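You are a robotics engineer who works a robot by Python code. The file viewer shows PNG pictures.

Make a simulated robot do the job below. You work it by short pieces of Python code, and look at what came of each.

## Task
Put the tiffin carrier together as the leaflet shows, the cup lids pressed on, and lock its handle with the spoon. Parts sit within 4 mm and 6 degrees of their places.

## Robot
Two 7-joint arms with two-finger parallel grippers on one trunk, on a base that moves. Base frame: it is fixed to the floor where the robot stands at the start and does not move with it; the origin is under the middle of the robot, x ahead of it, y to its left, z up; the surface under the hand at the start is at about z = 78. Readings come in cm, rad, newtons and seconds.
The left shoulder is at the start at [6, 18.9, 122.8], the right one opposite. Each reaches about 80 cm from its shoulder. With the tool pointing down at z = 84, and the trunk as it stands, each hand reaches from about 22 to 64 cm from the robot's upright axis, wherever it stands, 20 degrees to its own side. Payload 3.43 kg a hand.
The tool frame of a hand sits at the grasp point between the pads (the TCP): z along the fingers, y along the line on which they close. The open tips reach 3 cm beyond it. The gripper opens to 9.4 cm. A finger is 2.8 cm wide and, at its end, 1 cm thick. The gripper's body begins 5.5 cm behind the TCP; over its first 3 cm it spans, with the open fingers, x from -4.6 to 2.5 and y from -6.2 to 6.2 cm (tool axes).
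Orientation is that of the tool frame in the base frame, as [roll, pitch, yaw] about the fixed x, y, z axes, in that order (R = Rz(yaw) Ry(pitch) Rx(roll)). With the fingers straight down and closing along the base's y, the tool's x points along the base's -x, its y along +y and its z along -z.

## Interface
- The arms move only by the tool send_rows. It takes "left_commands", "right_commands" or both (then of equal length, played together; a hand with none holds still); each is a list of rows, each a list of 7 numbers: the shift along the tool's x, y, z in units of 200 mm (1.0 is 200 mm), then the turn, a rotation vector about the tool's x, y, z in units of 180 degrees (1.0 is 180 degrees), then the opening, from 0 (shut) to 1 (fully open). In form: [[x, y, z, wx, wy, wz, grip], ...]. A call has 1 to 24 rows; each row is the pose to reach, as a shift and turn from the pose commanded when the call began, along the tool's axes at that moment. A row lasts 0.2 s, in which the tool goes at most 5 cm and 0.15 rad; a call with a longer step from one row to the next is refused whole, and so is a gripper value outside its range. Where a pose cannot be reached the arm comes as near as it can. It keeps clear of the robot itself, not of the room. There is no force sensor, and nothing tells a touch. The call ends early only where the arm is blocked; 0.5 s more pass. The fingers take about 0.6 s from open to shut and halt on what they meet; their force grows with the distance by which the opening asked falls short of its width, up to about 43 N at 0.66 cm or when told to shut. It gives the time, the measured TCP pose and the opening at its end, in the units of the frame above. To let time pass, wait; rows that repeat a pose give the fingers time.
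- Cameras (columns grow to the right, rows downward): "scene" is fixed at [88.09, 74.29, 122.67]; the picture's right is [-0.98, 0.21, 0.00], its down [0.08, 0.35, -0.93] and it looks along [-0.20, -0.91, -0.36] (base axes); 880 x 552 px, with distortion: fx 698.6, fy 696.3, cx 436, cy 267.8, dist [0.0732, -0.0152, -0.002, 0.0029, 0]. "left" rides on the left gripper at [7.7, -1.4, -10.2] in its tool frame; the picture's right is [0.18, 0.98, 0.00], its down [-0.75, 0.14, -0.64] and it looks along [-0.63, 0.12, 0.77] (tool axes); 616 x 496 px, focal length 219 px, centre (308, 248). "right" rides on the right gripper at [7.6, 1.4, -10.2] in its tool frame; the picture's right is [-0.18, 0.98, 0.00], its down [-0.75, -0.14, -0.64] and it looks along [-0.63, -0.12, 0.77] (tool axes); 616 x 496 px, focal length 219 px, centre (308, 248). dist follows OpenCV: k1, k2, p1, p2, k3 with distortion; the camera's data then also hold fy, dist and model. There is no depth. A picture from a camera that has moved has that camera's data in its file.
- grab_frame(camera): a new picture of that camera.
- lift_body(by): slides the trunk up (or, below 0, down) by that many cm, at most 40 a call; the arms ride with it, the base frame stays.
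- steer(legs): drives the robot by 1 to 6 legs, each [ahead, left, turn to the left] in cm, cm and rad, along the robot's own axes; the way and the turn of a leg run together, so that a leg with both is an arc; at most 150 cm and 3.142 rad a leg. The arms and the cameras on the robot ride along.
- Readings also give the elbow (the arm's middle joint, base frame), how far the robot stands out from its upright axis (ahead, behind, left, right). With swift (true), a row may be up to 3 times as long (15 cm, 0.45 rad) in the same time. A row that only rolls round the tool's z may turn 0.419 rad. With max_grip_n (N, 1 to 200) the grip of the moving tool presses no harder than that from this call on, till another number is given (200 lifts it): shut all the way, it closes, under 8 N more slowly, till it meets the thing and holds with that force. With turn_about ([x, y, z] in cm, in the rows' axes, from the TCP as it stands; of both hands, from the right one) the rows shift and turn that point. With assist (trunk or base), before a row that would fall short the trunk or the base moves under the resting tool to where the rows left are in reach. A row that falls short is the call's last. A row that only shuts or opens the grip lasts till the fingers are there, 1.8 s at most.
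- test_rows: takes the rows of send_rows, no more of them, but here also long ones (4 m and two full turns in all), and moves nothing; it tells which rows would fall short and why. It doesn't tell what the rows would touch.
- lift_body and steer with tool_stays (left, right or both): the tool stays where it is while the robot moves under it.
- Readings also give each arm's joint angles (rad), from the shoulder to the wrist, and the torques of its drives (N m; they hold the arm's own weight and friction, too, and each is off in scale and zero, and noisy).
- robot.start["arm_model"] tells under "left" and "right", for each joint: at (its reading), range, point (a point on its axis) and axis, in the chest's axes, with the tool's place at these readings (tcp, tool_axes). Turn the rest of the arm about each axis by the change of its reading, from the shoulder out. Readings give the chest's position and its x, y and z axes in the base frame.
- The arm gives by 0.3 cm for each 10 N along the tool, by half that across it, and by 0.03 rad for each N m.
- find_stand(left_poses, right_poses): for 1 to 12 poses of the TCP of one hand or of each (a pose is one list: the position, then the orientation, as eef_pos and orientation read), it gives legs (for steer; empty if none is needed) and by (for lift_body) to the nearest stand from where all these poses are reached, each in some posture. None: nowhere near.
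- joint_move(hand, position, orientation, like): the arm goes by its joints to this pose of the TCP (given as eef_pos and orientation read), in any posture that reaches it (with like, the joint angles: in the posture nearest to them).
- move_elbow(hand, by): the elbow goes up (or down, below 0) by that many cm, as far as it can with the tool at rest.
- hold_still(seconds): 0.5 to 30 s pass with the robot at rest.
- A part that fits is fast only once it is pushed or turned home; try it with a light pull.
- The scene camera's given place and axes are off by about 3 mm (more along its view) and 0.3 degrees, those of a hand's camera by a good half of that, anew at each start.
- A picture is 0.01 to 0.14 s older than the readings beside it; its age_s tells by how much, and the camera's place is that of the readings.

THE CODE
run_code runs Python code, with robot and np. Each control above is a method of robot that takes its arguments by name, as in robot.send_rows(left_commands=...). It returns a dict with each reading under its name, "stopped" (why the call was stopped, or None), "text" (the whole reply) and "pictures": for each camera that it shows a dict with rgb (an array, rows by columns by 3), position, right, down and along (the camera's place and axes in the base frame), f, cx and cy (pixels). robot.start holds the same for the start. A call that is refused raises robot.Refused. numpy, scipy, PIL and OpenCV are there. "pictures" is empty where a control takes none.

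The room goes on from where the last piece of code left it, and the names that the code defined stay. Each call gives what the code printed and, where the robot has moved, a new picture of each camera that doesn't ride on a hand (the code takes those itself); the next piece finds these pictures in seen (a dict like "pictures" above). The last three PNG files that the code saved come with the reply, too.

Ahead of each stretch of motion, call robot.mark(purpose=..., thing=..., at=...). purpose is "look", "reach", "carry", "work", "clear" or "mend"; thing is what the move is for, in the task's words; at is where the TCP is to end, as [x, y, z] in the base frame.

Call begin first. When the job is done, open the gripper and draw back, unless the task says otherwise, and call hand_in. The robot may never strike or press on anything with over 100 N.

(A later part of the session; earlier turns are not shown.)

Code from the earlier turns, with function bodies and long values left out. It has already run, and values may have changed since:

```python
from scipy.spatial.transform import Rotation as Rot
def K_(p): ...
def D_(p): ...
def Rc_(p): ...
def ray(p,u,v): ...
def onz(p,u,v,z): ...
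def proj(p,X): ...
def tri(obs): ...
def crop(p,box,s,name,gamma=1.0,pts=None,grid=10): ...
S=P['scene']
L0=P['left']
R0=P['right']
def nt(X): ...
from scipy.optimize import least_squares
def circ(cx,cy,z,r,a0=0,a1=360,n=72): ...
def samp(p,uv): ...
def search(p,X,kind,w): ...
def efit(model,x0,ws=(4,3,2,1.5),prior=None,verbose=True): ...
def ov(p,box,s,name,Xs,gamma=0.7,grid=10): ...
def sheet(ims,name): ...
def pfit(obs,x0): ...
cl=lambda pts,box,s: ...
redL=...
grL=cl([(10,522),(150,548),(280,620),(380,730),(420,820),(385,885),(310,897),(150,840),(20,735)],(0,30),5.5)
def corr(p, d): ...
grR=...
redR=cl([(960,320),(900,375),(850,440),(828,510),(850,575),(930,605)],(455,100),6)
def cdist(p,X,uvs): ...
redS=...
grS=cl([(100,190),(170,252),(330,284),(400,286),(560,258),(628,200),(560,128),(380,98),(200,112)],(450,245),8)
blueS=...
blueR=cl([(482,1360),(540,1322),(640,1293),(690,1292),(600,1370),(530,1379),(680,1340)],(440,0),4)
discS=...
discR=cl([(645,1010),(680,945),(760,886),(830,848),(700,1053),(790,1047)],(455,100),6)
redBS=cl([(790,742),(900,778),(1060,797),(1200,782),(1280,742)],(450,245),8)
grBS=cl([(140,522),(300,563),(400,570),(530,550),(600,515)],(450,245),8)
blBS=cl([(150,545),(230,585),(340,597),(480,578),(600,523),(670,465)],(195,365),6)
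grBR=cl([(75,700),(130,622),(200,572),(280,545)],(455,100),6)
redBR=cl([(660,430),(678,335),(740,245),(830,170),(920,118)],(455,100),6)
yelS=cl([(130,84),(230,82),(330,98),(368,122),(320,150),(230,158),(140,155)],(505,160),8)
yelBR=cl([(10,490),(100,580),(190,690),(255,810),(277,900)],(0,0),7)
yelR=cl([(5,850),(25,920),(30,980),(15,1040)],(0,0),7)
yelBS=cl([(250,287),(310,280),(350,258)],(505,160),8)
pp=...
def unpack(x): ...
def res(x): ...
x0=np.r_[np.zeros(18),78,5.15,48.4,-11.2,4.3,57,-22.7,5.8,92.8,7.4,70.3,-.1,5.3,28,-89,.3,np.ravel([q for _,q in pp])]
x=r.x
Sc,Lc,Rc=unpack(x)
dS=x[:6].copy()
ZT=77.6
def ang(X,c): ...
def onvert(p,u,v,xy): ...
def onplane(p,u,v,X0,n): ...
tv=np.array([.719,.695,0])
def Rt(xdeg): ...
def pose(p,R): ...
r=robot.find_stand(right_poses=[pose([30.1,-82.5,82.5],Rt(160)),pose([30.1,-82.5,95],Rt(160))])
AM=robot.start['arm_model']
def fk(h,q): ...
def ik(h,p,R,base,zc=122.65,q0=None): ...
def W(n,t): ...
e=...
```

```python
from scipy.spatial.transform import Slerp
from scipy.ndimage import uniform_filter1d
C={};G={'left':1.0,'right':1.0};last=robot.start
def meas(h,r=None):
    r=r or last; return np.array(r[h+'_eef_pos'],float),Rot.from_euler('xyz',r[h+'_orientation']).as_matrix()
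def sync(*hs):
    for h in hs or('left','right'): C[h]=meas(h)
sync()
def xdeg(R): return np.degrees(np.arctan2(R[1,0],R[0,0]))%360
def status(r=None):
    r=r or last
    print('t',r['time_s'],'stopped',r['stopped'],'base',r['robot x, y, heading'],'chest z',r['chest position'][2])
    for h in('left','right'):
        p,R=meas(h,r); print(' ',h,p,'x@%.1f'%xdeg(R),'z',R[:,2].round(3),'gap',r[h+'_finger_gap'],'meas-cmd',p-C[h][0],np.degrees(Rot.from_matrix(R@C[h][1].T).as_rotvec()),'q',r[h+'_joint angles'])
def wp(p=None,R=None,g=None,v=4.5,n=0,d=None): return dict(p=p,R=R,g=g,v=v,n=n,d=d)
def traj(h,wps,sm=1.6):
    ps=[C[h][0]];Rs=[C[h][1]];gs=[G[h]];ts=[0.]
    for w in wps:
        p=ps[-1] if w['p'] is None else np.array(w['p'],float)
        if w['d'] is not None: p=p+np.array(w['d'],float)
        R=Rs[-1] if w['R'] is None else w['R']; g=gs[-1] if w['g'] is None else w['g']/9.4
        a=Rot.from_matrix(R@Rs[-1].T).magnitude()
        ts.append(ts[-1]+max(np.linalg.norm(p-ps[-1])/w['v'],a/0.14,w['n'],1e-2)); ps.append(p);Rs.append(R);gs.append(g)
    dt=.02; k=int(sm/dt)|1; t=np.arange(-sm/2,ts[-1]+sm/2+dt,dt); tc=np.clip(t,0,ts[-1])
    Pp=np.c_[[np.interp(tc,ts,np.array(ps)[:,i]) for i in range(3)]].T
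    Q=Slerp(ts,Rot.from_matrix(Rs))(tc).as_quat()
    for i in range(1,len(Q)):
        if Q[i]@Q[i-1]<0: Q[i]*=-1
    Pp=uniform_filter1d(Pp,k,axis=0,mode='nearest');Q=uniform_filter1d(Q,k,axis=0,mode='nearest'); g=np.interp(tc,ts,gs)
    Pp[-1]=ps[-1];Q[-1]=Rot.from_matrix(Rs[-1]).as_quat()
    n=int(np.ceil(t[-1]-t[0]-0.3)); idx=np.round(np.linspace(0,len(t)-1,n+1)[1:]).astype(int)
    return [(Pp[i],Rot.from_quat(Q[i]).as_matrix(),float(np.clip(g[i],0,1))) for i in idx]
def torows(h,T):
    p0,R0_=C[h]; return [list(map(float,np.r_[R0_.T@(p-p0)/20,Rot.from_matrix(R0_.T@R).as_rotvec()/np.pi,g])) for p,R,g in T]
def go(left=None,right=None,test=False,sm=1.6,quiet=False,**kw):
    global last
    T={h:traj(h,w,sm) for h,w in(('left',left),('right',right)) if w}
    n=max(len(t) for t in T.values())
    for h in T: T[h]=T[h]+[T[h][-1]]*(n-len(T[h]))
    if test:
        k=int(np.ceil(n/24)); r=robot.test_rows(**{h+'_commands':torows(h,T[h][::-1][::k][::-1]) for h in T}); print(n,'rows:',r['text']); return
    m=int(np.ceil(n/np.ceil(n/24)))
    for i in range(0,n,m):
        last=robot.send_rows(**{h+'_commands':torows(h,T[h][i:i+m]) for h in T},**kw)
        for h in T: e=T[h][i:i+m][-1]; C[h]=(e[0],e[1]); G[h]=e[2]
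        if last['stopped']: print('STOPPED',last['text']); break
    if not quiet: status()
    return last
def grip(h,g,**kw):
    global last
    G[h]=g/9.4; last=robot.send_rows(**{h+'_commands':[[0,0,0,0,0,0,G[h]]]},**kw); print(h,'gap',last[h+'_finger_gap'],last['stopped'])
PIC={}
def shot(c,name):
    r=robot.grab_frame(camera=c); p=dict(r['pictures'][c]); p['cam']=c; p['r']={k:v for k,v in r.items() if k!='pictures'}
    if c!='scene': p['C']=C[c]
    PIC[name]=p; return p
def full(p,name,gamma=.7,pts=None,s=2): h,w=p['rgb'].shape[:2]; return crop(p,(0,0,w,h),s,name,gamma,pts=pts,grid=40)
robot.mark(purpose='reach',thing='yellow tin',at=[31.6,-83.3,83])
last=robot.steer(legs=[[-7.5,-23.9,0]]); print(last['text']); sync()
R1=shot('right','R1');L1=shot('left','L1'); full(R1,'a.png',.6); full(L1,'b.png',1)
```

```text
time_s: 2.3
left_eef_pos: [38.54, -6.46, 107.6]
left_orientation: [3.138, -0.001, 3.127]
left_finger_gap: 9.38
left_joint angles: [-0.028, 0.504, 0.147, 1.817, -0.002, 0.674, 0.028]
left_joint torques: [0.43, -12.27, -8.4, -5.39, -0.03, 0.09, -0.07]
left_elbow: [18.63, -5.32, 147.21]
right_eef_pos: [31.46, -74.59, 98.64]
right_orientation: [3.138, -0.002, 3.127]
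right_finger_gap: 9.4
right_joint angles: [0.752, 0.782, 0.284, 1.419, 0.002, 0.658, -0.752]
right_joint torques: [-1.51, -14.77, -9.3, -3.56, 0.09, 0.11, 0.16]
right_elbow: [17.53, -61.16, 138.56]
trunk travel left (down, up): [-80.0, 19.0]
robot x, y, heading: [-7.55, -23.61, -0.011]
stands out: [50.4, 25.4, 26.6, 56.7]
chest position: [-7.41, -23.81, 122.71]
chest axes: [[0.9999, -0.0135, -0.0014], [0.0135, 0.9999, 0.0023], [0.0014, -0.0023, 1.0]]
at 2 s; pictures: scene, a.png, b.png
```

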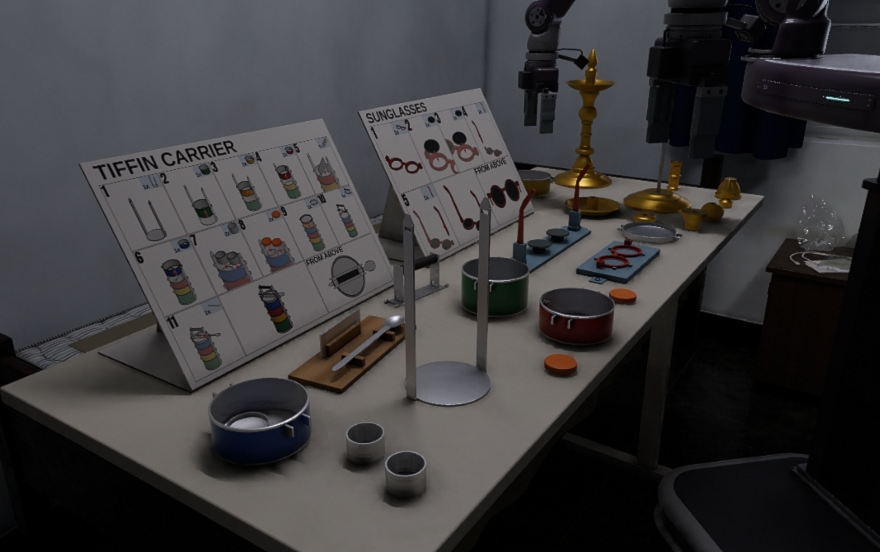

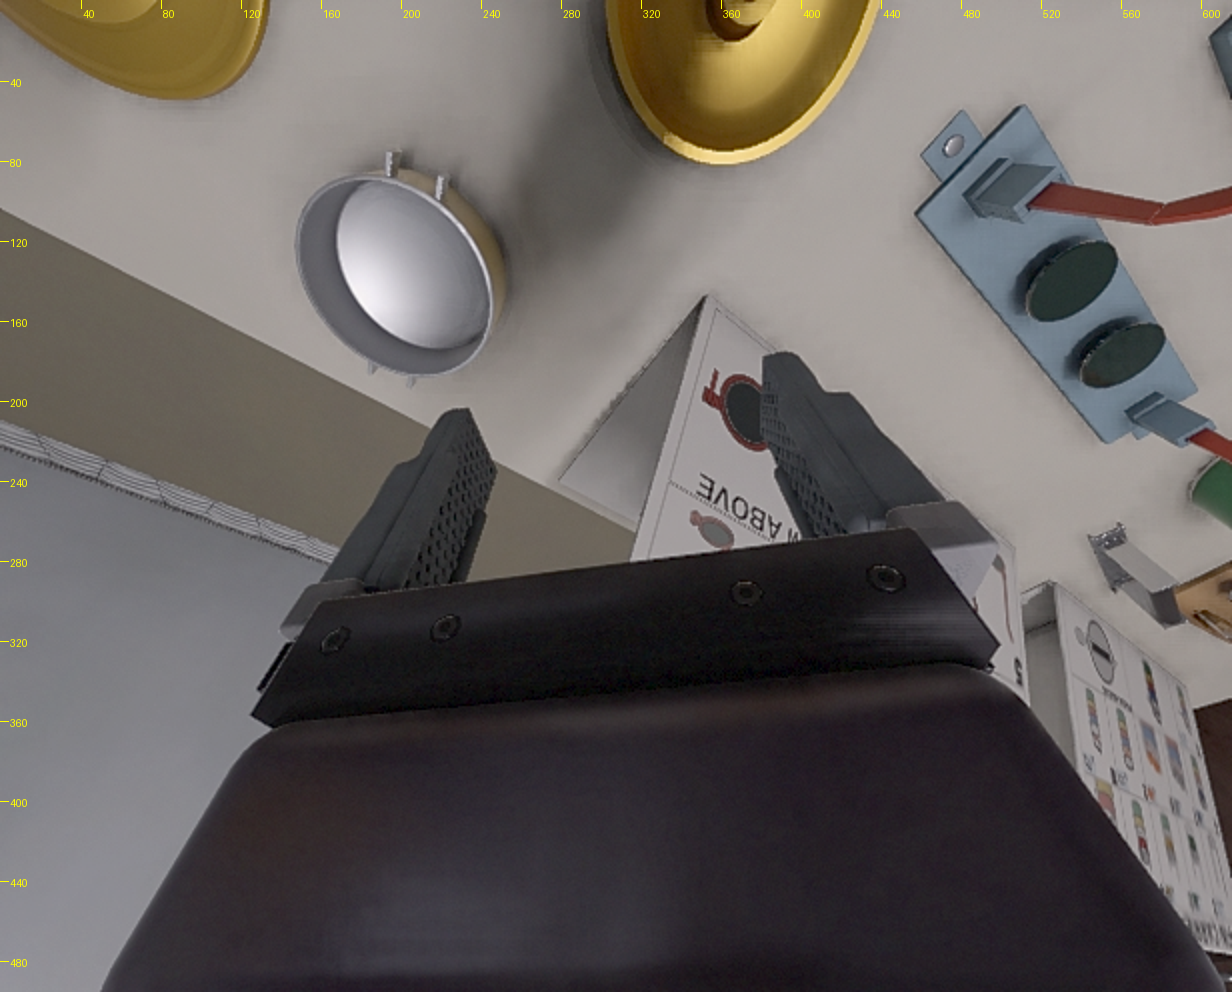

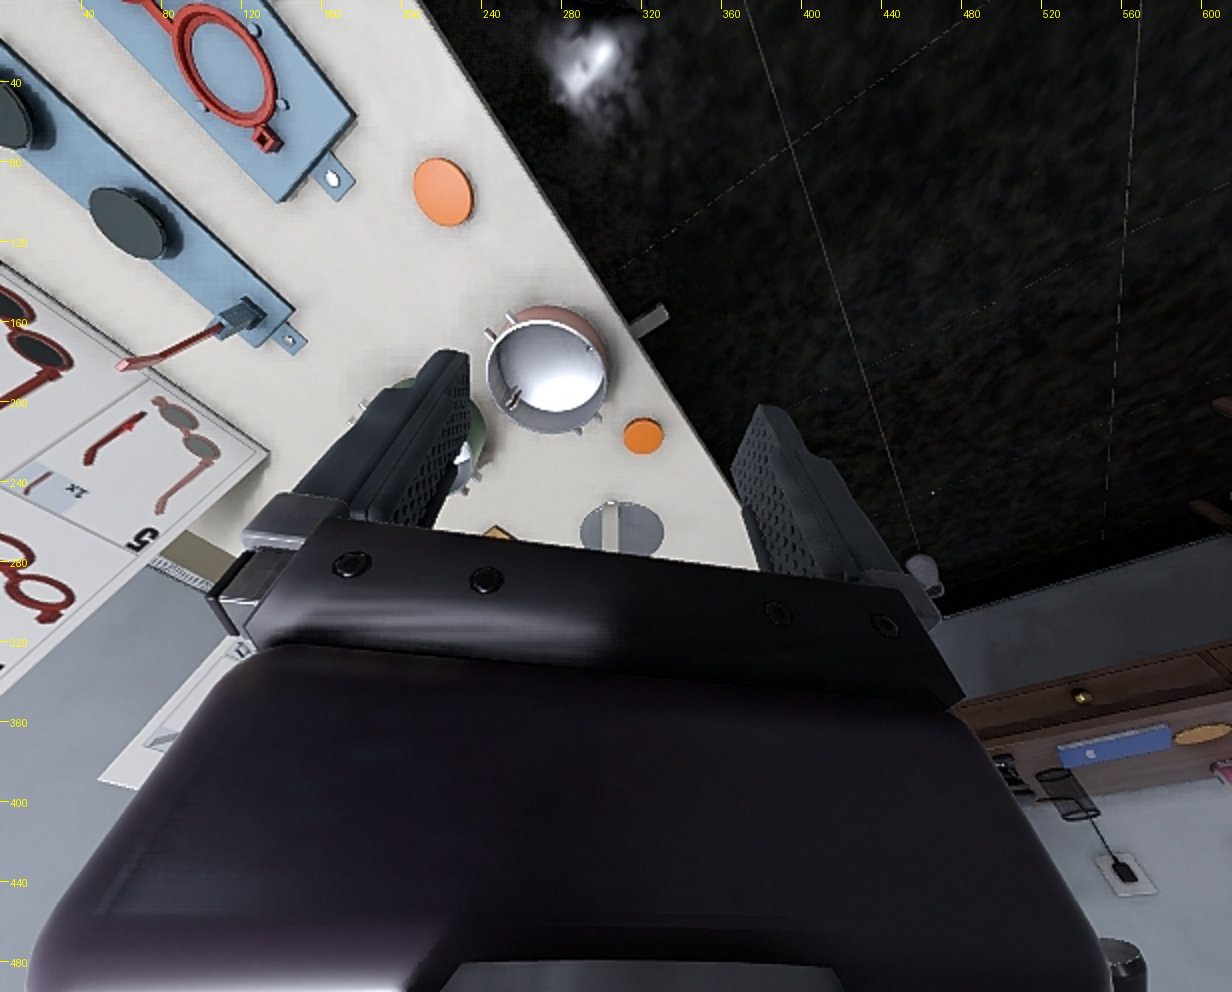

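```python
dL=x[6:12].copy()*.5;dR=x[12:18].copy()*.5
def cc(p): return corr(p,{'scene':dS,'left':dL,'right':dR}[p['cam']])
r1=cc(R1)
yel=efit(lambda x:[(r1,circ(x[0],x[1],x[2],5.15),'ridge')],[28.3,-87.3,82.1],ws=(5,4,3,2))
ov(r1,(135,65,265,205),9,'a.png',[circ(yel[0],yel[1],yel[2],5.15),circ(yel[0],yel[1],yel[2]-4.2,5.05)])
l1=cc(L1)
crop(l1,(230,140,340,285),9,'b.png',1)
```

```text
[28.196, -86.342, 82.83] med 0.27 n 70
at 2 s; pictures: a.png, b.png
```

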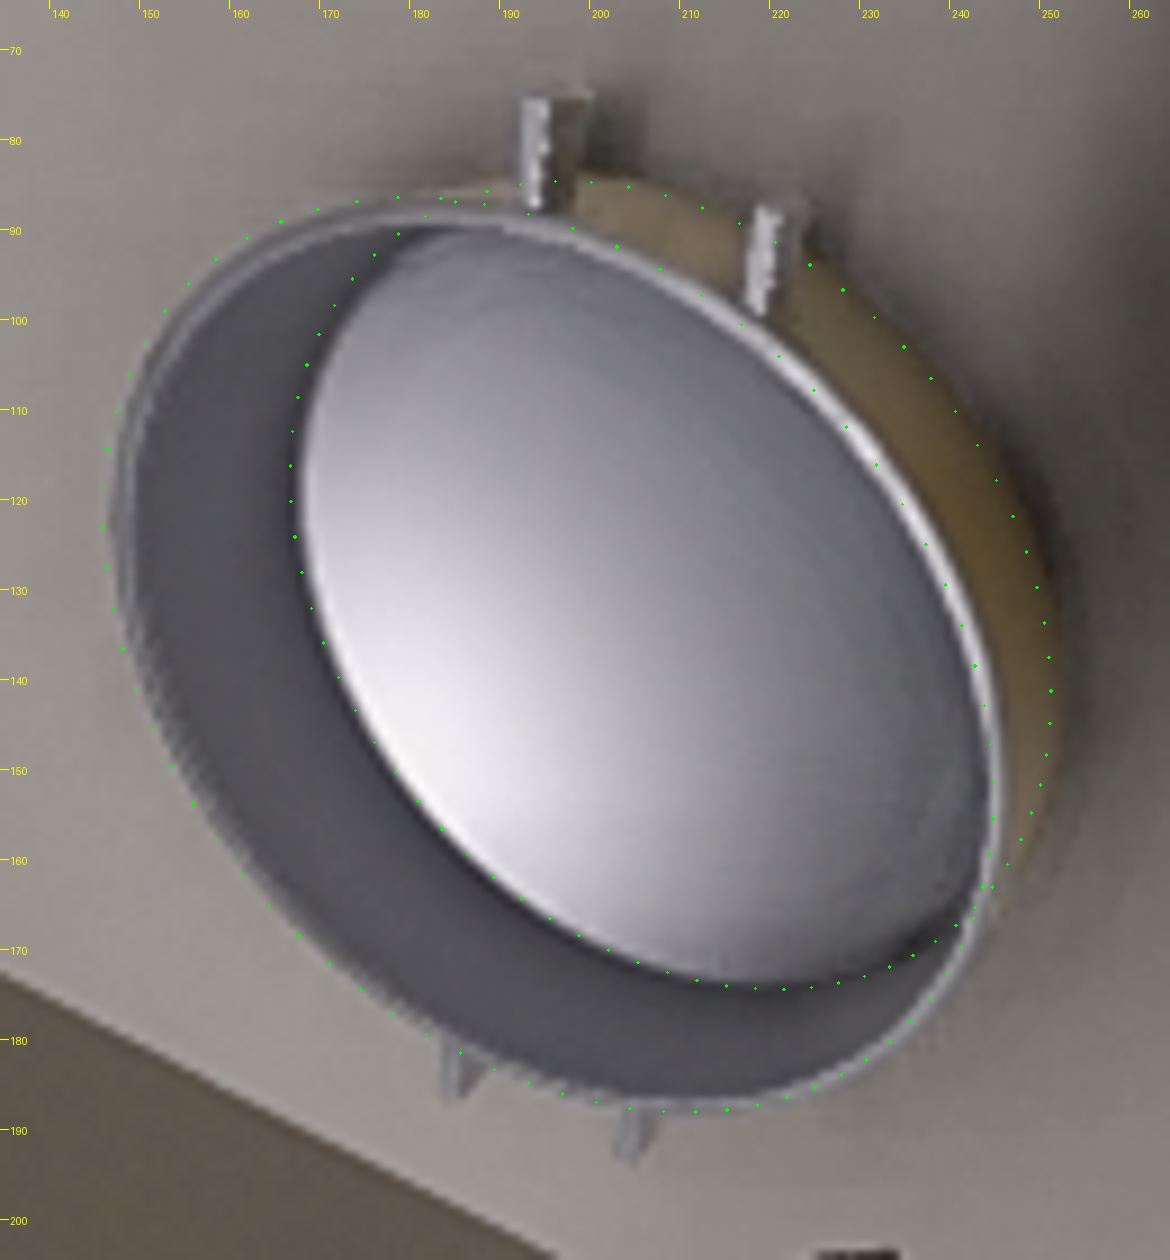

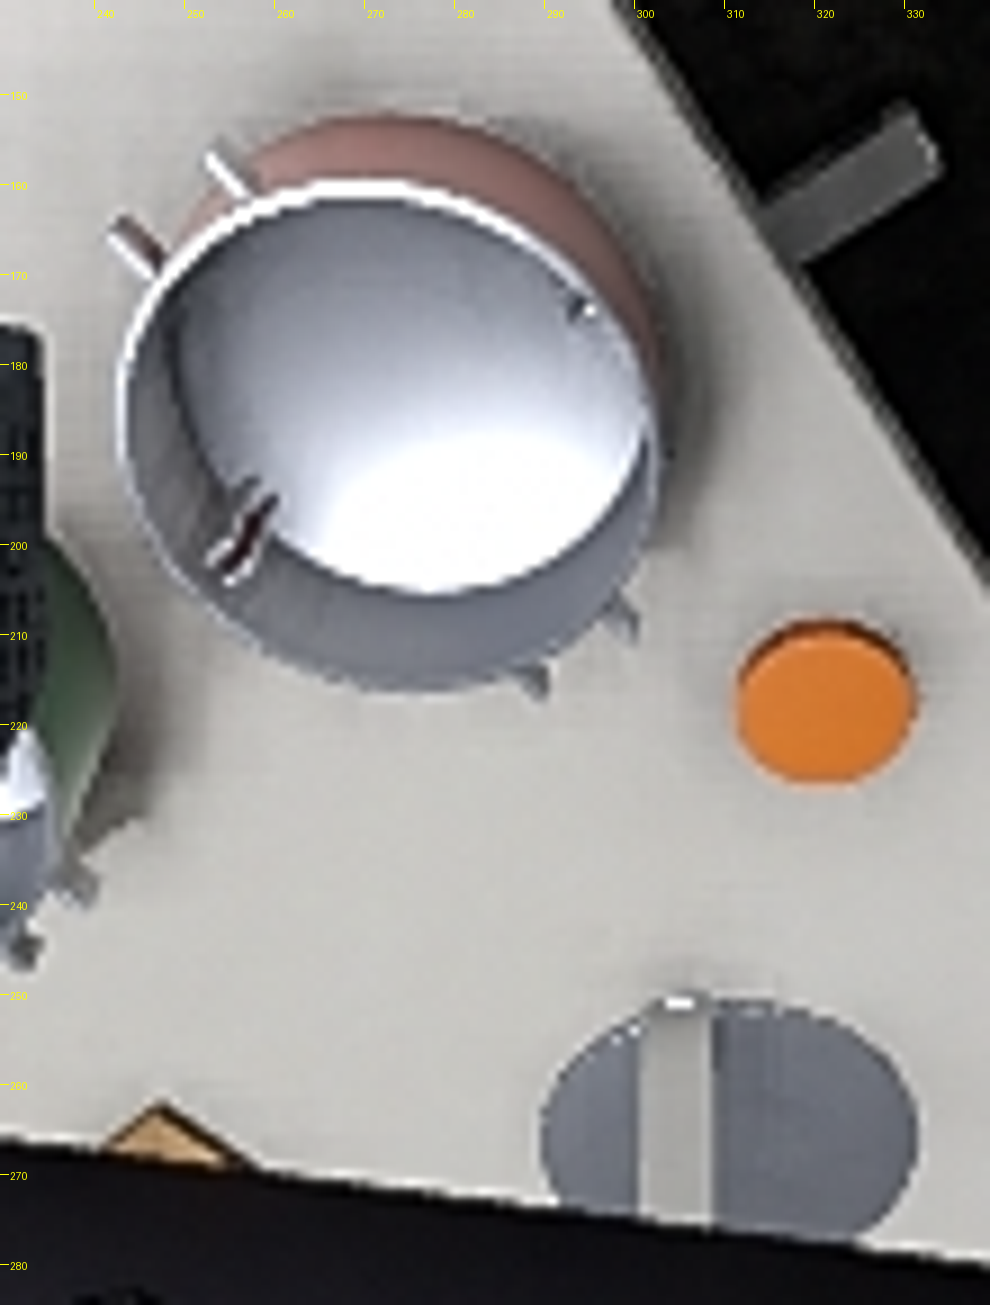

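```python
yR1=cl([(430,212),(560,232),(690,290),(800,372),(900,500),(970,640),(996,790),(970,935),(880,1050),(740,1102),(600,1090),(440,1020),(290,900),(180,750),(125,580),(135,420),(200,290),(310,228)],(135,65),9)
def cfit(obs,x0,z=None,r=None):
    def full_(y):
        y=list(y); 
        if z is not None: y[2]=z
        if r is not None: y[3]=r
        return y
    rr=least_squares(lambda y:np.concatenate([cdist(p,circ(*full_(y),n=720),uv) for p,uv in obs]+[1e-3*(np.array(y)-x0)]),x0,loss='soft_l1',f_scale=.5)
    y=np.array(full_(rr.x)); print('cfit',y,'max',np.abs(rr.fun).max().round(2)); return y
cfit([(r1,yR1)],[28.3,-87.3,82.1,5.15],r=5.15)
cfit([(r1,yR1),(Sc,yelS),(Rc,yelR)],[28.3,-87.3,82.1,5.15])
yel=cfit([(r1,yR1)],[28.3,-87.3,82.1,5.15],z=82.15)
for uv in cl([(536,100),(768,208),(452,1100),(630,1162)],(135,65),9): print(ang(onz(r1,*uv,81.85),yel))
print(nt(onz(r1,354,147,ZT)),nt(onz(r1,279,239,ZT)))
```

```text
cfit [ 28.29 -86.47  82.31   5.15] max 0.83
cfit [ 28.22 -86.32  82.61   5.08] max 1.62
cfit [ 28.32 -86.55  82.15   5.18] max 0.83
(np.float64(155.72910192614452), np.float64(6.251210968987064))
(np.float64(133.37169435544084), np.float64(6.310092640524166))
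(np.float64(-45.87983342350165), np.float64(6.366428426043193))
(np.float64(-23.4930750882627), np.float64(6.358323266706428))
[ 72.67 -23.61] [ 91.9  -24.17]
at 2 s; pictures: none, as the robot has not moved
```

```python
def u2(a): a=np.radians(a); return np.array([np.cos(a),np.sin(a),0])
gp=np.array([28.3,-86.55,82.3])+5.1*u2(55)
path=[wp(gp+[0,0,8],Rt(145),3.6),wp(gp+[0,0,3],v=3),wp(gp,v=2)]
go(right=path,test=True)
robot.mark(purpose='reach',thing='yellow tin',at=gp.tolist())
go(right=path)
R2=shot('right','R2'); full(R2,'a.png',.6)
```

```text
9 rows: every row is in reach
t 5.2 stopped None base [-7.54, -23.6, -0.011] chest z 122.82
  left [ 38.4   -6.43 107.62] x@179.2 z [-0.  0. -1.] gap 9.38 meas-cmd [-0.14  0.03  0.02] [-0.11  0.    0.  ] q [-0.026, 0.504, 0.147, 1.817, -0.002, 0.674, 0.026]
  right [ 31.3  -82.07  82.38] x@144.8 z [-0. -0. -1.] gap 3.58 meas-cmd [0.07 0.3  0.08] [-0.07  0.05 -0.21] q [0.862, 1.408, 0.176, 0.867, -0.002, 0.686, -0.262]
at 5 s; pictures: scene, a.png
```

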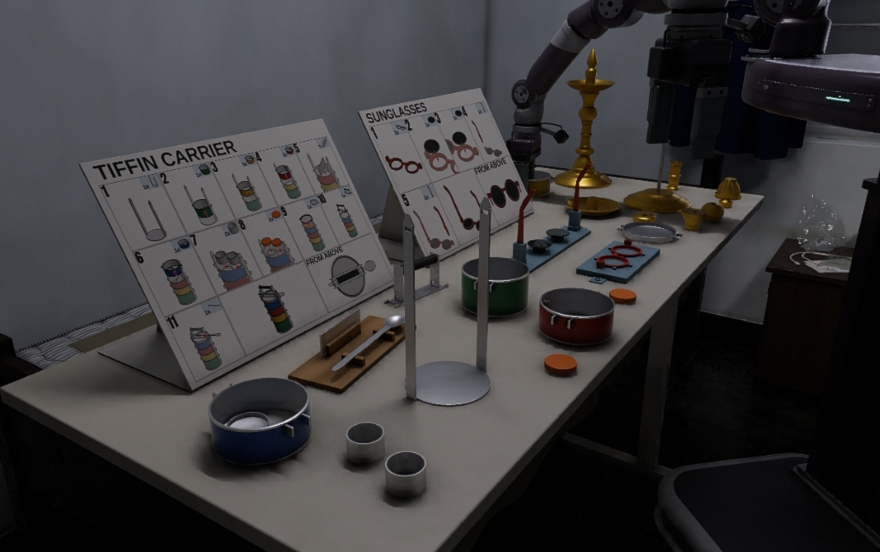

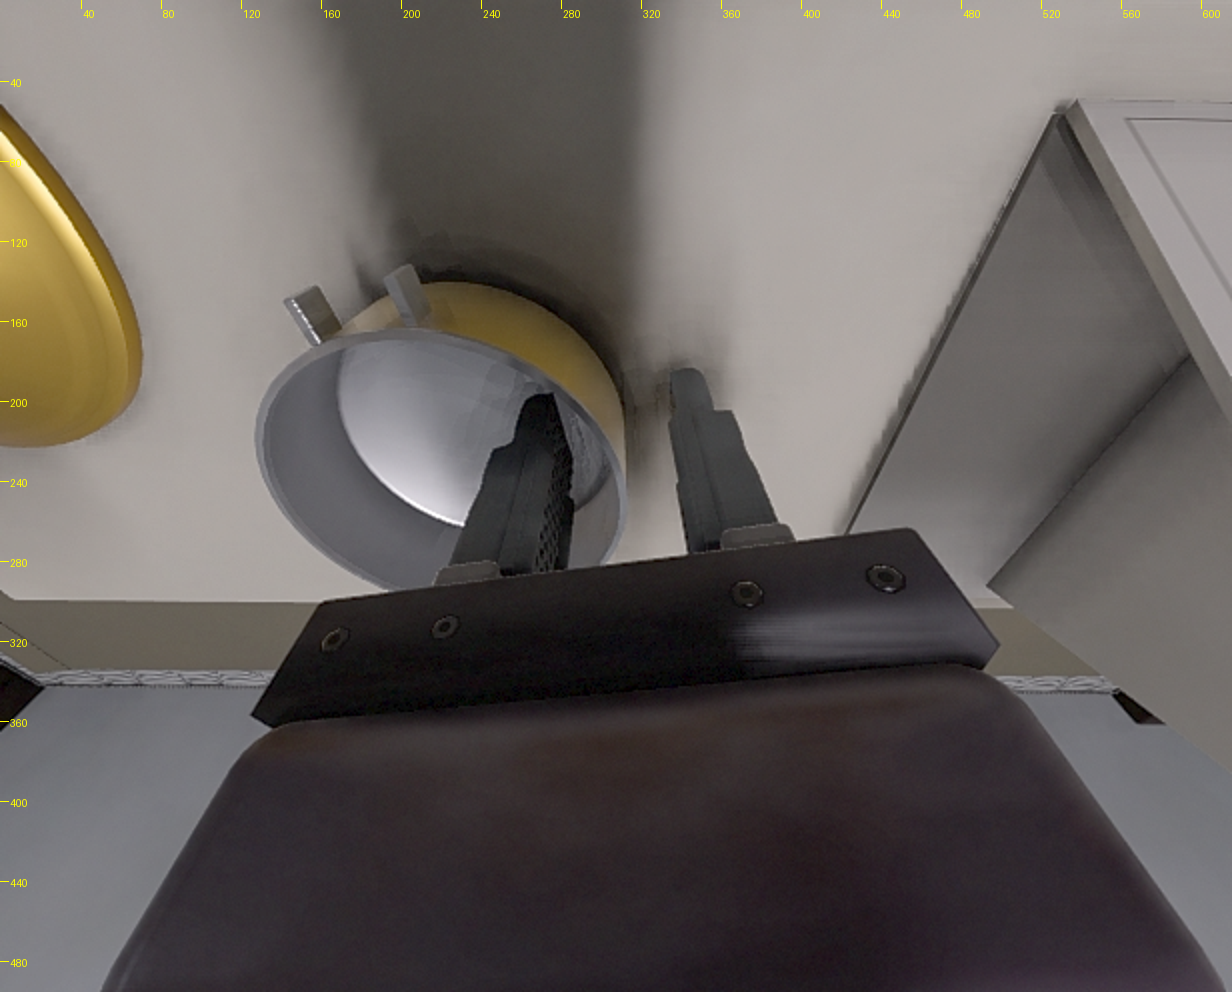

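```python
grip('right',0)
R3=shot('right','R3')
def camtool(p,r=None,h=None):
    h=h or p['cam']; P_,R_=meas(h,r or p['r']); return R_.T@(np.array(p['position'])-P_), Rc_(p)@R_
np.set_printoptions(precision=3)
for p in(R1,R2,R3,L1): a,b=camtool(p); print(a,b.ravel())
for p,h in((R0,'right'),(L0,'left')): a,b=camtool(p,robot.start,h); print(a,b.ravel())
status()
crop(R2,(115,120,365,320),6,'a.png',.6); crop(R3,(115,120,365,320),6,'b.png',.6)
```

```text
right gap 0.63 None
Traceback (most recent call last):
  File "code14", line 7, in <module>
    for p in(R1,R2,R3,L1): a,b=camtool(p); print(a,b.ravel())
                               ~~~~~~~^^^
  File "code14", line 5, in camtool
    h=h or p['cam']; P_,R_=meas(h,r or p['r']); return R_.T@(np.array(p['position'])-P_), Rc_(p)@R_
                           ~~~~^^^^^^^^^^^^^^^
  File "code10", line 6, in meas
    r=r or last; return np.array(r[h+'_eef_pos'],float),Rot.from_euler('xyz',r[h+'_orientation']).as_matrix()
                                 ~^^^^^^^^^^^^^^
KeyError: 'right_eef_pos'
at 6 s; pictures: scene
```

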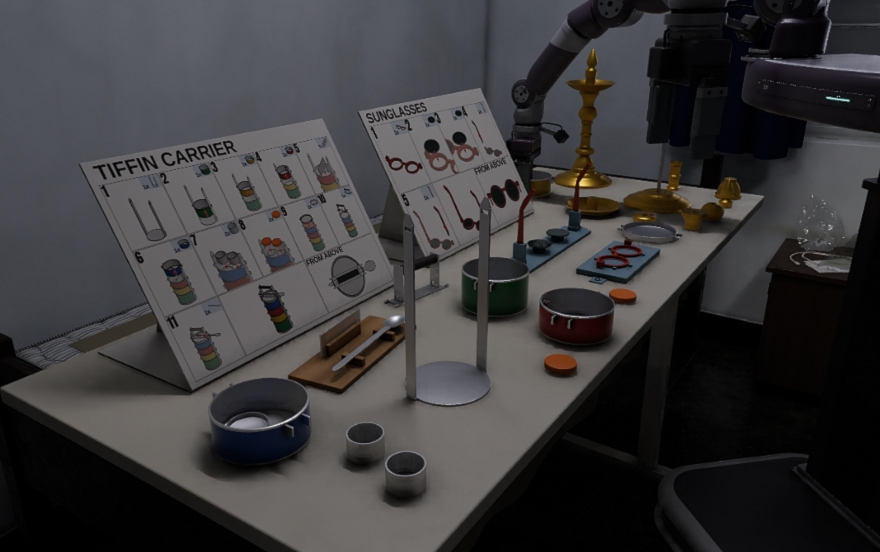

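```python
def shot(c,name):
    r=robot.grab_frame(camera=c); p=dict(r['pictures'][c]); p['cam']=c; p['r']={k:v for k,v in last.items() if k!='pictures'}
    if c!='scene': p['C']=C[c]
    PIC[name]=p; return p
R3=shot('right','R3')
a,b=camtool(R3); print(a,b.ravel())
for p,h in((R0,'right'),(L0,'left')): a,b=camtool(p,robot.start,h); print(a,b.ravel())
for p in (R1,R2,R3,L1):
    P_,R_=p['C']; print(R_.T@(np.array(p['position'])-P_),(Rc_(p)@R_).ravel())
status()
crop(R2,(115,120,365,320),6,'a.png',.6); crop(R3,(115,120,365,320),6,'b.png',.6)
```

```text
[  7.583   1.412 -10.211] [-0.188  0.982  0.    -0.754 -0.144 -0.641 -0.629 -0.121  0.768]
[  7.53    1.49  -10.204] [-0.186  0.983  0.001 -0.753 -0.141 -0.643 -0.631 -0.12   0.766]
[  7.661  -1.649 -10.055] [ 0.183  0.983  0.    -0.754  0.141 -0.641 -0.631  0.117  0.767]
[  7.603   1.496 -10.23 ] [-0.183  0.983 -0.001 -0.753 -0.141 -0.643 -0.632 -0.117  0.766]
[  7.796   1.588 -10.17 ] [-0.188  0.982  0.    -0.753 -0.144 -0.642 -0.631 -0.121  0.766]
[  7.689   1.749 -10.34 ] [-0.188  0.982  0.001 -0.754 -0.143 -0.641 -0.629 -0.121  0.768]
[  7.609  -1.484 -10.238] [ 0.185  0.983  0.001 -0.755  0.143 -0.64  -0.629  0.117  0.768]
t 5.7 stopped None base [-7.54, -23.6, -0.011] chest z 122.82
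  left [ 38.41  -6.44 107.61] x@179.2 z [-0.001  0.002 -1.   ] gap 9.38 meas-cmd [-0.13  0.02  0.01] [-0.115  0.002  0.   ] q [-0.026, 0.504, 0.147, 1.817, -0.002, 0.674, 0.026]
  right [ 31.33 -82.04  82.43] x@145.0 z [-0. -0. -1.] gap 0.63 meas-cmd [0.105 0.332 0.13 ] [-0.028  0.019  0.016] q [0.862, 1.407, 0.178, 0.869, 0.0, 0.686, -0.262]
at 6 s; pictures: a.png, b.png
```

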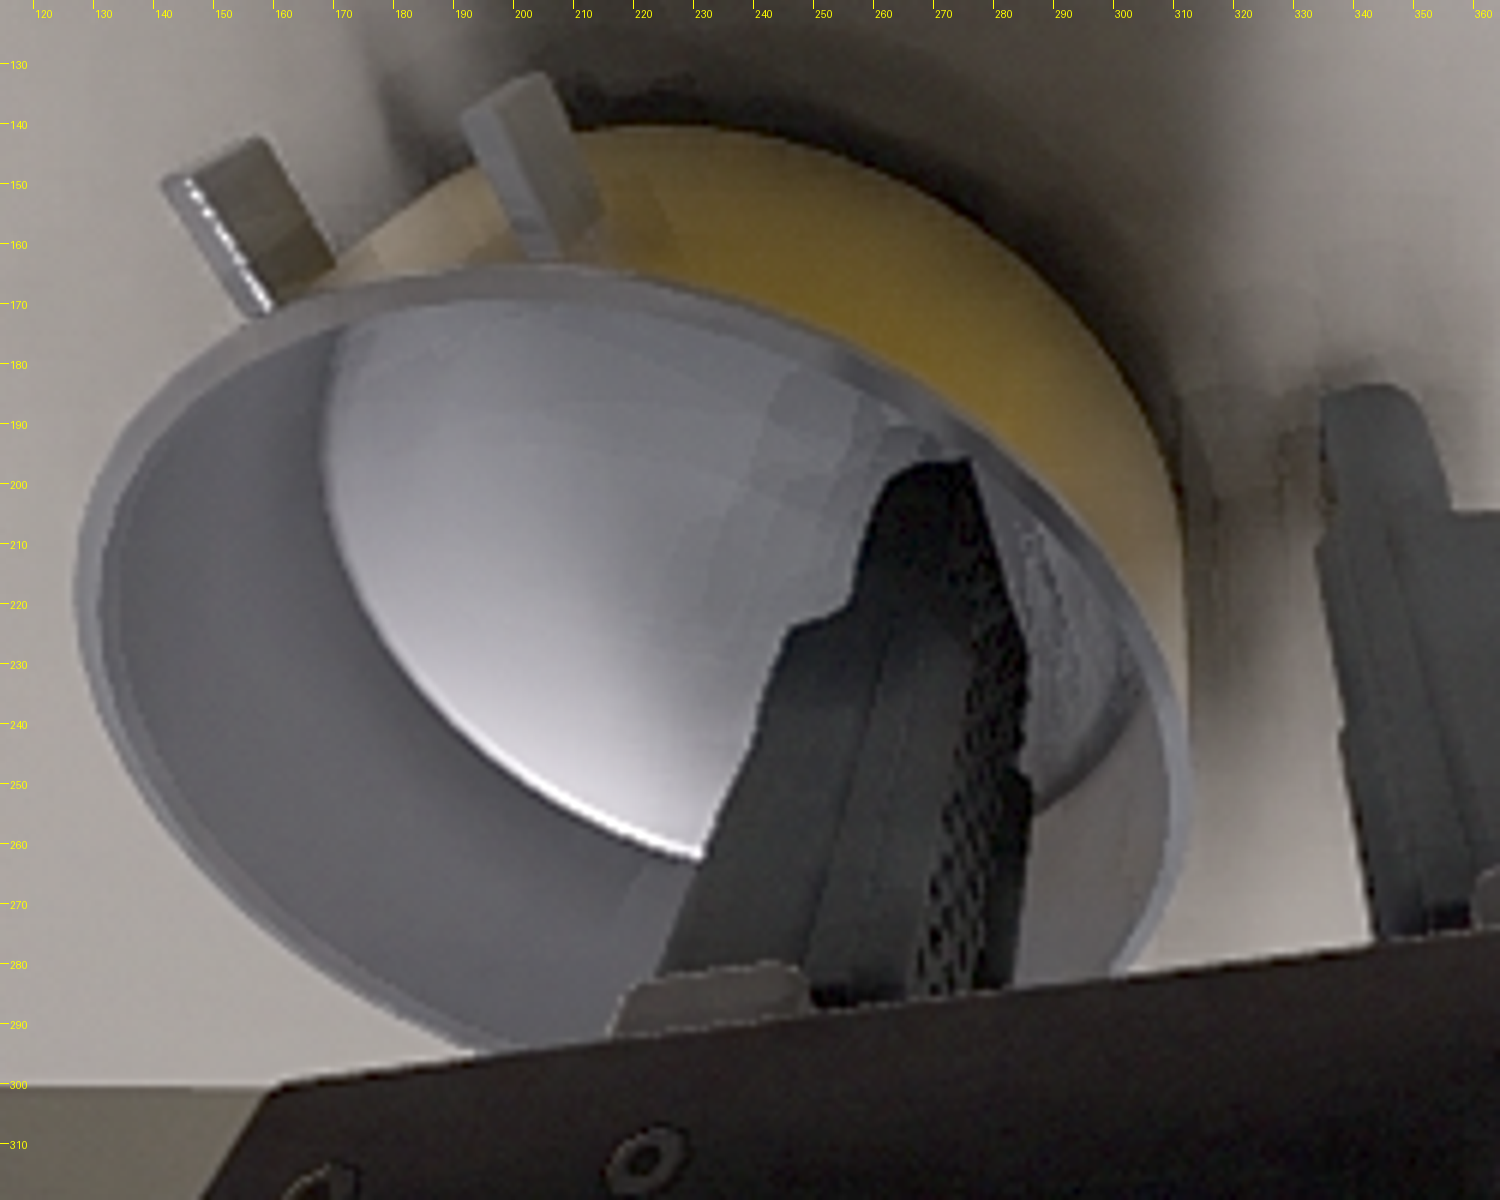

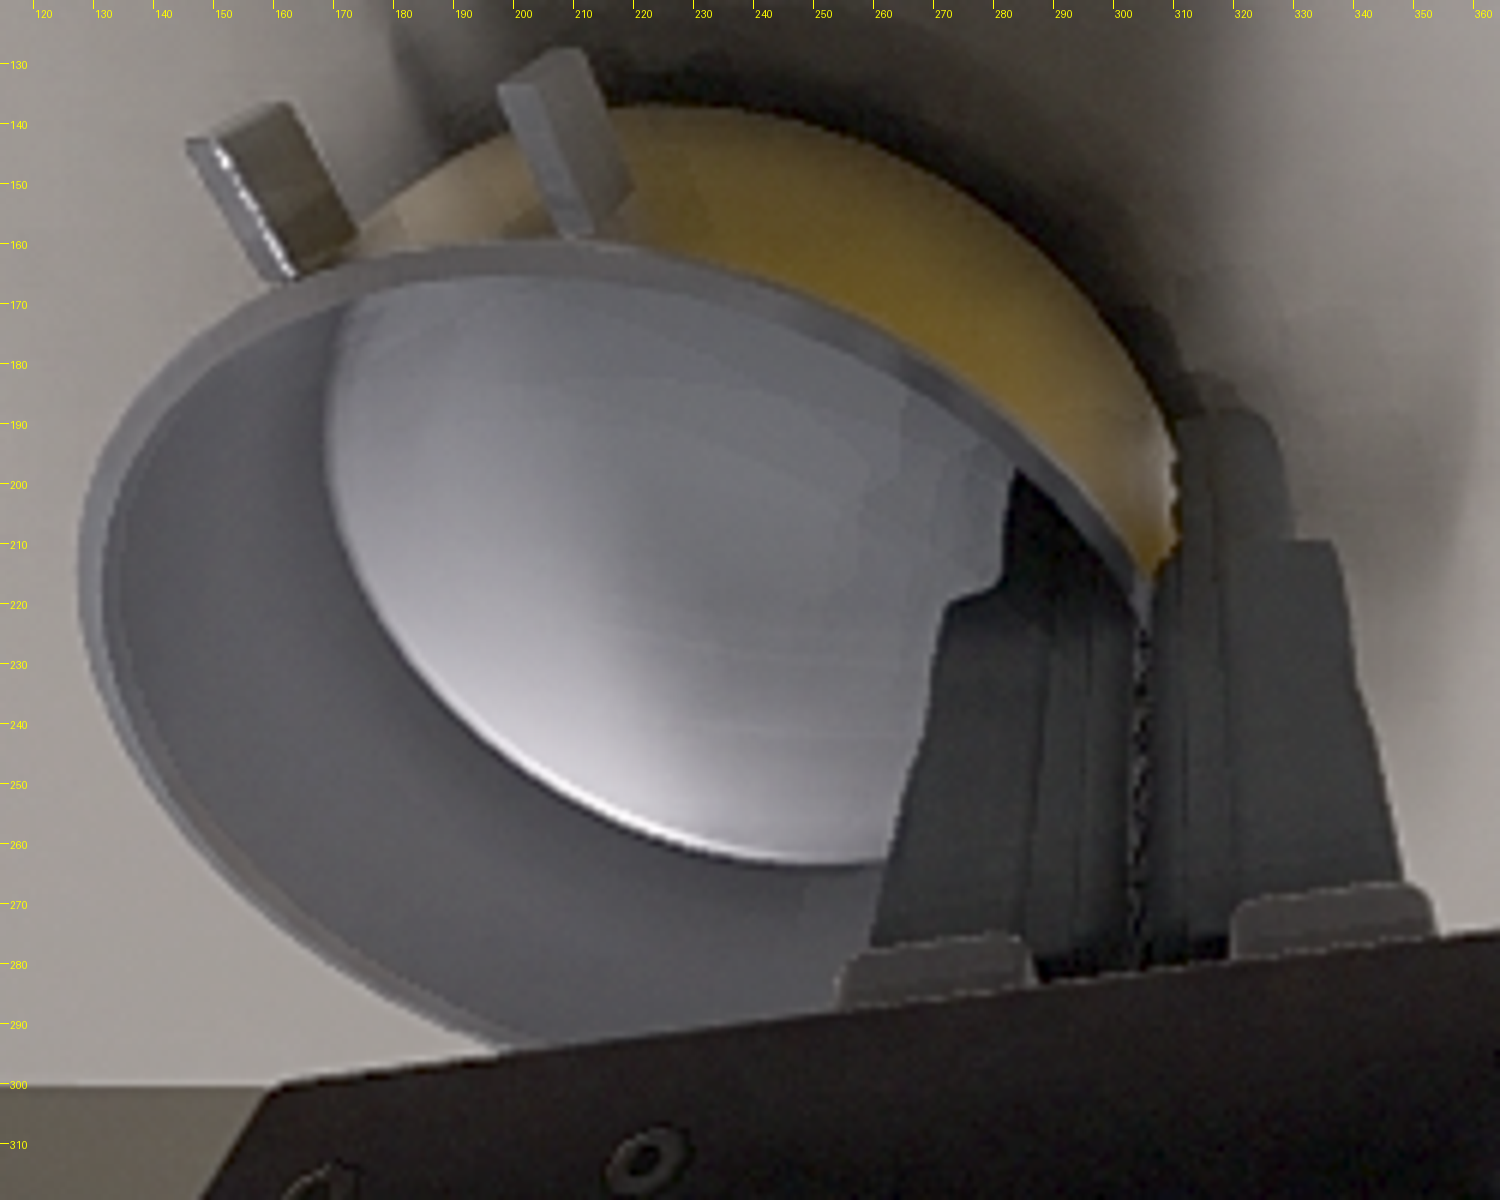

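```python
np.set_printoptions(precision=2)
S2=shot('scene','S2'); crop(S2,(600,380,880,552),5,'a.png',.35,grid=20)
for hw in(20,23,26):
    X=onplane(Sc,760,456,[0,-23.6-hw,0],np.array([0,1.,0])); print(hw,X,[onz(Sc,*uv,X[2])-[-7.5,-23.6,0] for uv in[(660,485),(672,515),(700,550)]])
X=onz(l1,332,155,3);print('foot',nt(X))
Fc=np.array([69.78,-.74,0])
tests=[('left','green',np.array([56.97,-22.61,83.8])+5.1*u2(146),56),('left','F low',Fc+5.1*u2(115)+[0,0,84],25),('left','F high',Fc+5.1*u2(115)+[0,0,110],25),
('right','F low',Fc+5.1*u2(115)+[0,0,88],205),('right','F high',Fc+5.1*u2(115)+[0,0,108],205),('left','blue',np.array([92.2,6.15,82.2])+5.1*u2(43),133),('left','blue',np.array([92.2,6.15,82.2])+5.1*u2(223),133),
('left','divider',[83.5,-13,83],230),('right','spoon',[76,-16,82],233),('right','handle',[68.5,-28,86],210),('right','toplid',[20,-45,81],140),('right','lid2',[36.7,-20.4,81],140),('right','F handle',Fc+[0,0,111],205),('left','cup',[82,12,82],115)]
for n,t,hd in[(8,42,-46),(8,48,-46),(10,46,-60)]:
    print(n,t,hd)
    for h,nm,p,xa in tests:
        q,e,_=ik(h,p,Rt(xa),[*W(n,t),np.radians(hd)]); print('  ',h,nm,q,round(e,2))
```

```text
20 [-14.09 -43.6   23.54] [array([ 20.79, -15.18,  23.54]), array([23.27, -6.16, 23.54]), array([23.23,  3.6 , 23.54])]
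23 [-16.7  -46.6   21.02] [array([ 18.89, -18.06,  21.02]), array([21.42, -8.81, 21.02]), array([21.39,  1.2 , 21.02])]
26 [-19.3  -49.6   18.49] [array([ 16.98, -20.93,  18.49]), array([ 19.58, -11.45,  18.49]), array([19.55, -1.2 , 18.49])]
foot [36.43 52.48]
8 42 -46
   left green [-0.78  1.47  0.01  0.96  0.    0.71 -0.58] 0.0
   left F low [-0.31  0.88  0.55  1.71 -0.81  0.   -0.78] 0.0
   left F high [-0.31  0.25  0.19  2.11 -0.    0.6  -1.59] 0.0
   right F low [-0.75  0.91  0.43  1.45  0.01  0.35 -0.5 ] 0.0
   right F high [-0.75  0.48  0.27  1.65  0.    0.74 -0.5 ] 0.0
   left blue [ 0.31  1.36  0.11  1.15 -0.    0.53 -0.32] 0.0
   left blue [ 0.1   1.28  0.16  1.26 -0.    0.44 -0.11] 0.0
   left divider [-0.18  1.63 -0.08  0.73 -0.    0.86  1.86] 0.0
   right spoon [-0.38  1.65 -0.02  0.64  0.    0.88 -1.35] 0.0
   right handle [-0.12  1.46  0.05  0.78  0.    0.85 -1.21] 0.0
   right toplid [ 0.89  1.49  0.12  0.84 -0.    0.7  -0.99] 0.0
   right lid2 [ 0.4   0.89  0.71  1.65 -0.   -0.11 -0.5 ] 0.0
   right F handle [-0.64  0.52  0.21  1.54  0.    0.88 -0.6 ] 0.0
   left cup [ 0.18  1.05  0.39  1.64 -0.02  0.06 -0.49] 0.0
8 48 -46
   left green [-0.86  1.73 -0.21  0.7   0.    0.91 -0.5 ] 0.94
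   left F low [-0.48  0.97  0.42  1.71 -0.    0.05 -1.42] 0.0
   left F high [-0.48  0.32  0.17  2.02 -0.    0.64 -1.43] 0.0
   right F low [-0.63  0.82  0.5   1.58  0.01  0.24 -0.62] 0.0
   right F high [-0.63  0.37  0.31  1.81  0.    0.66 -0.61] 0.0
   left blue [ 0.19  1.31  0.14  1.22 -0.    0.47 -0.2 ] 0.0
   left blue [-0.03  1.28  0.17  1.27 -0.    0.43  0.02] 0.0
   left divider [-0.29  1.75 -0.21  0.69 -0.    0.91  1.97] 0.52
   right spoon [-0.28  1.5   0.09  0.8   0.    0.75 -1.45] 0.0
   right handle [-0.01  1.44  0.07  0.81  0.    0.82 -1.32] 0.0
   right toplid [ 0.96  1.82 -0.21  0.6  -0.    0.91 -1.06] 1.19
   right lid2 [ 0.57  0.93  0.65  1.58  0.   -0.02 -0.68] 0.0
   right F handle [-0.53  0.41  0.24  1.68  0.    0.81 -0.72] 0.0
   left cup [ 0.01  1.04  0.4   1.66 -0.02  0.05 -0.32] 0.0
10 46 -60
   left green [-0.66  1.35  0.08  1.13  0.    0.58 -0.46] 0.0
   left F low [-0.21  0.85  0.59  1.88  0.   -0.18 -1.45] 0.0
   left F high [-0.21  0.12  0.22  2.29 -0.    0.52 -1.45] 0.0
   right F low [-0.89  0.92  0.43  1.45  0.01  0.35 -0.6 ] 0.0
   right F high [-0.89  0.48  0.27  1.65  0.    0.74 -0.6 ] 0.0
   left blue [ 0.55  1.17  0.26  1.44 -0.01  0.28 -0.32] 0.0
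   left blue [ 0.31  1.12  0.31  1.51 -0.01  0.21 -0.07] 0.0
   left divider [-0.    1.35  0.1   1.15 -0.    0.55  1.93] 0.0
   right spoon [-0.56  1.78 -0.21  0.65  0.    0.91 -1.42] 0.69
   right handle [-0.3   1.66 -0.21  0.77  0.    0.91 -1.27] 0.86
   right toplid [ 0.64  1.81 -0.21  0.62 -0.    0.91 -0.99] 0.74
   right lid2 [ 0.21  0.95  0.63  1.56  0.1   0.01 -0.65] 0.0
   right F handle [-0.79  0.54  0.2   1.52  0.    0.89 -0.69] 0.0
   left cup [ 0.4   0.94  0.55  1.79  0.01 -0.14 -0.5 ] 0.0
at 6 s; pictures: a.png
```

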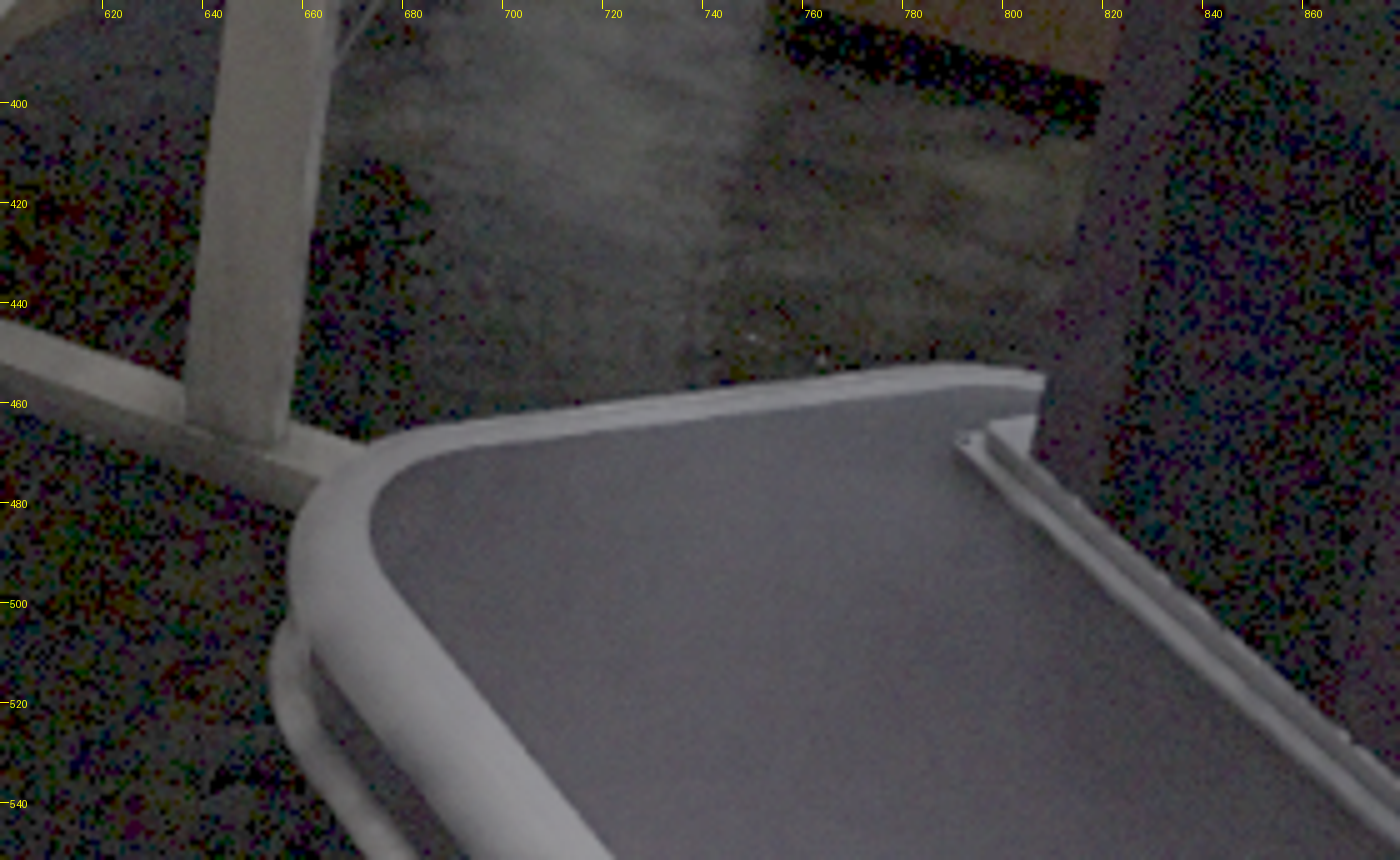

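```python
def b2w(xy,z,base=None):
    b=base or last['robot x, y, heading']; c,s=np.cos(b[2]),np.sin(b[2]); return np.array([b[0]+c*xy[0]-s*xy[1],b[1]+s*xy[0]+c*xy[1],z])
rp=[wp(d=[0,0,2],v=2),wp(d=[0,0,8]),wp(b2w((30,-42),100),Rt(250.4))]
lp=[wp(b2w((41.9,-17.8),100),Rt(101.4),3.6,n=16)]
go(left=lp,right=rp,test=True)
robot.mark(purpose='carry',thing='yellow tin',at=rp[-1]['p'].tolist())
go(left=lp,right=rp)
R4=shot('right','R4');L2=shot('left','L2'); full(R4,'a.png',.6); full(L2,'b.png',1)
```

```text
18 rows: every row is in reach
t 10.9 stopped None base [-7.54, -23.6, -0.011] chest z 122.73
  left [ 34.12 -41.86 100.16] x@101.6 z [-0.  0. -1.] gap 3.6 meas-cmd [-0.04 -0.    0.16] [0.09 0.11 0.24] q [-0.796, 0.977, 0.077, 1.257, 0.0, 0.829, -0.56]
  right [ 21.96 -65.56 100.26] x@250.5 z [-0. -0. -1.] gap 0.63 meas-cmd [-0.04  0.37  0.26] [-0.23  0.04  0.05] q [0.757, 0.37, 0.511, 1.906, -0.009, 0.349, -1.991]
at 11 s; pictures: scene, a.png, b.png
```

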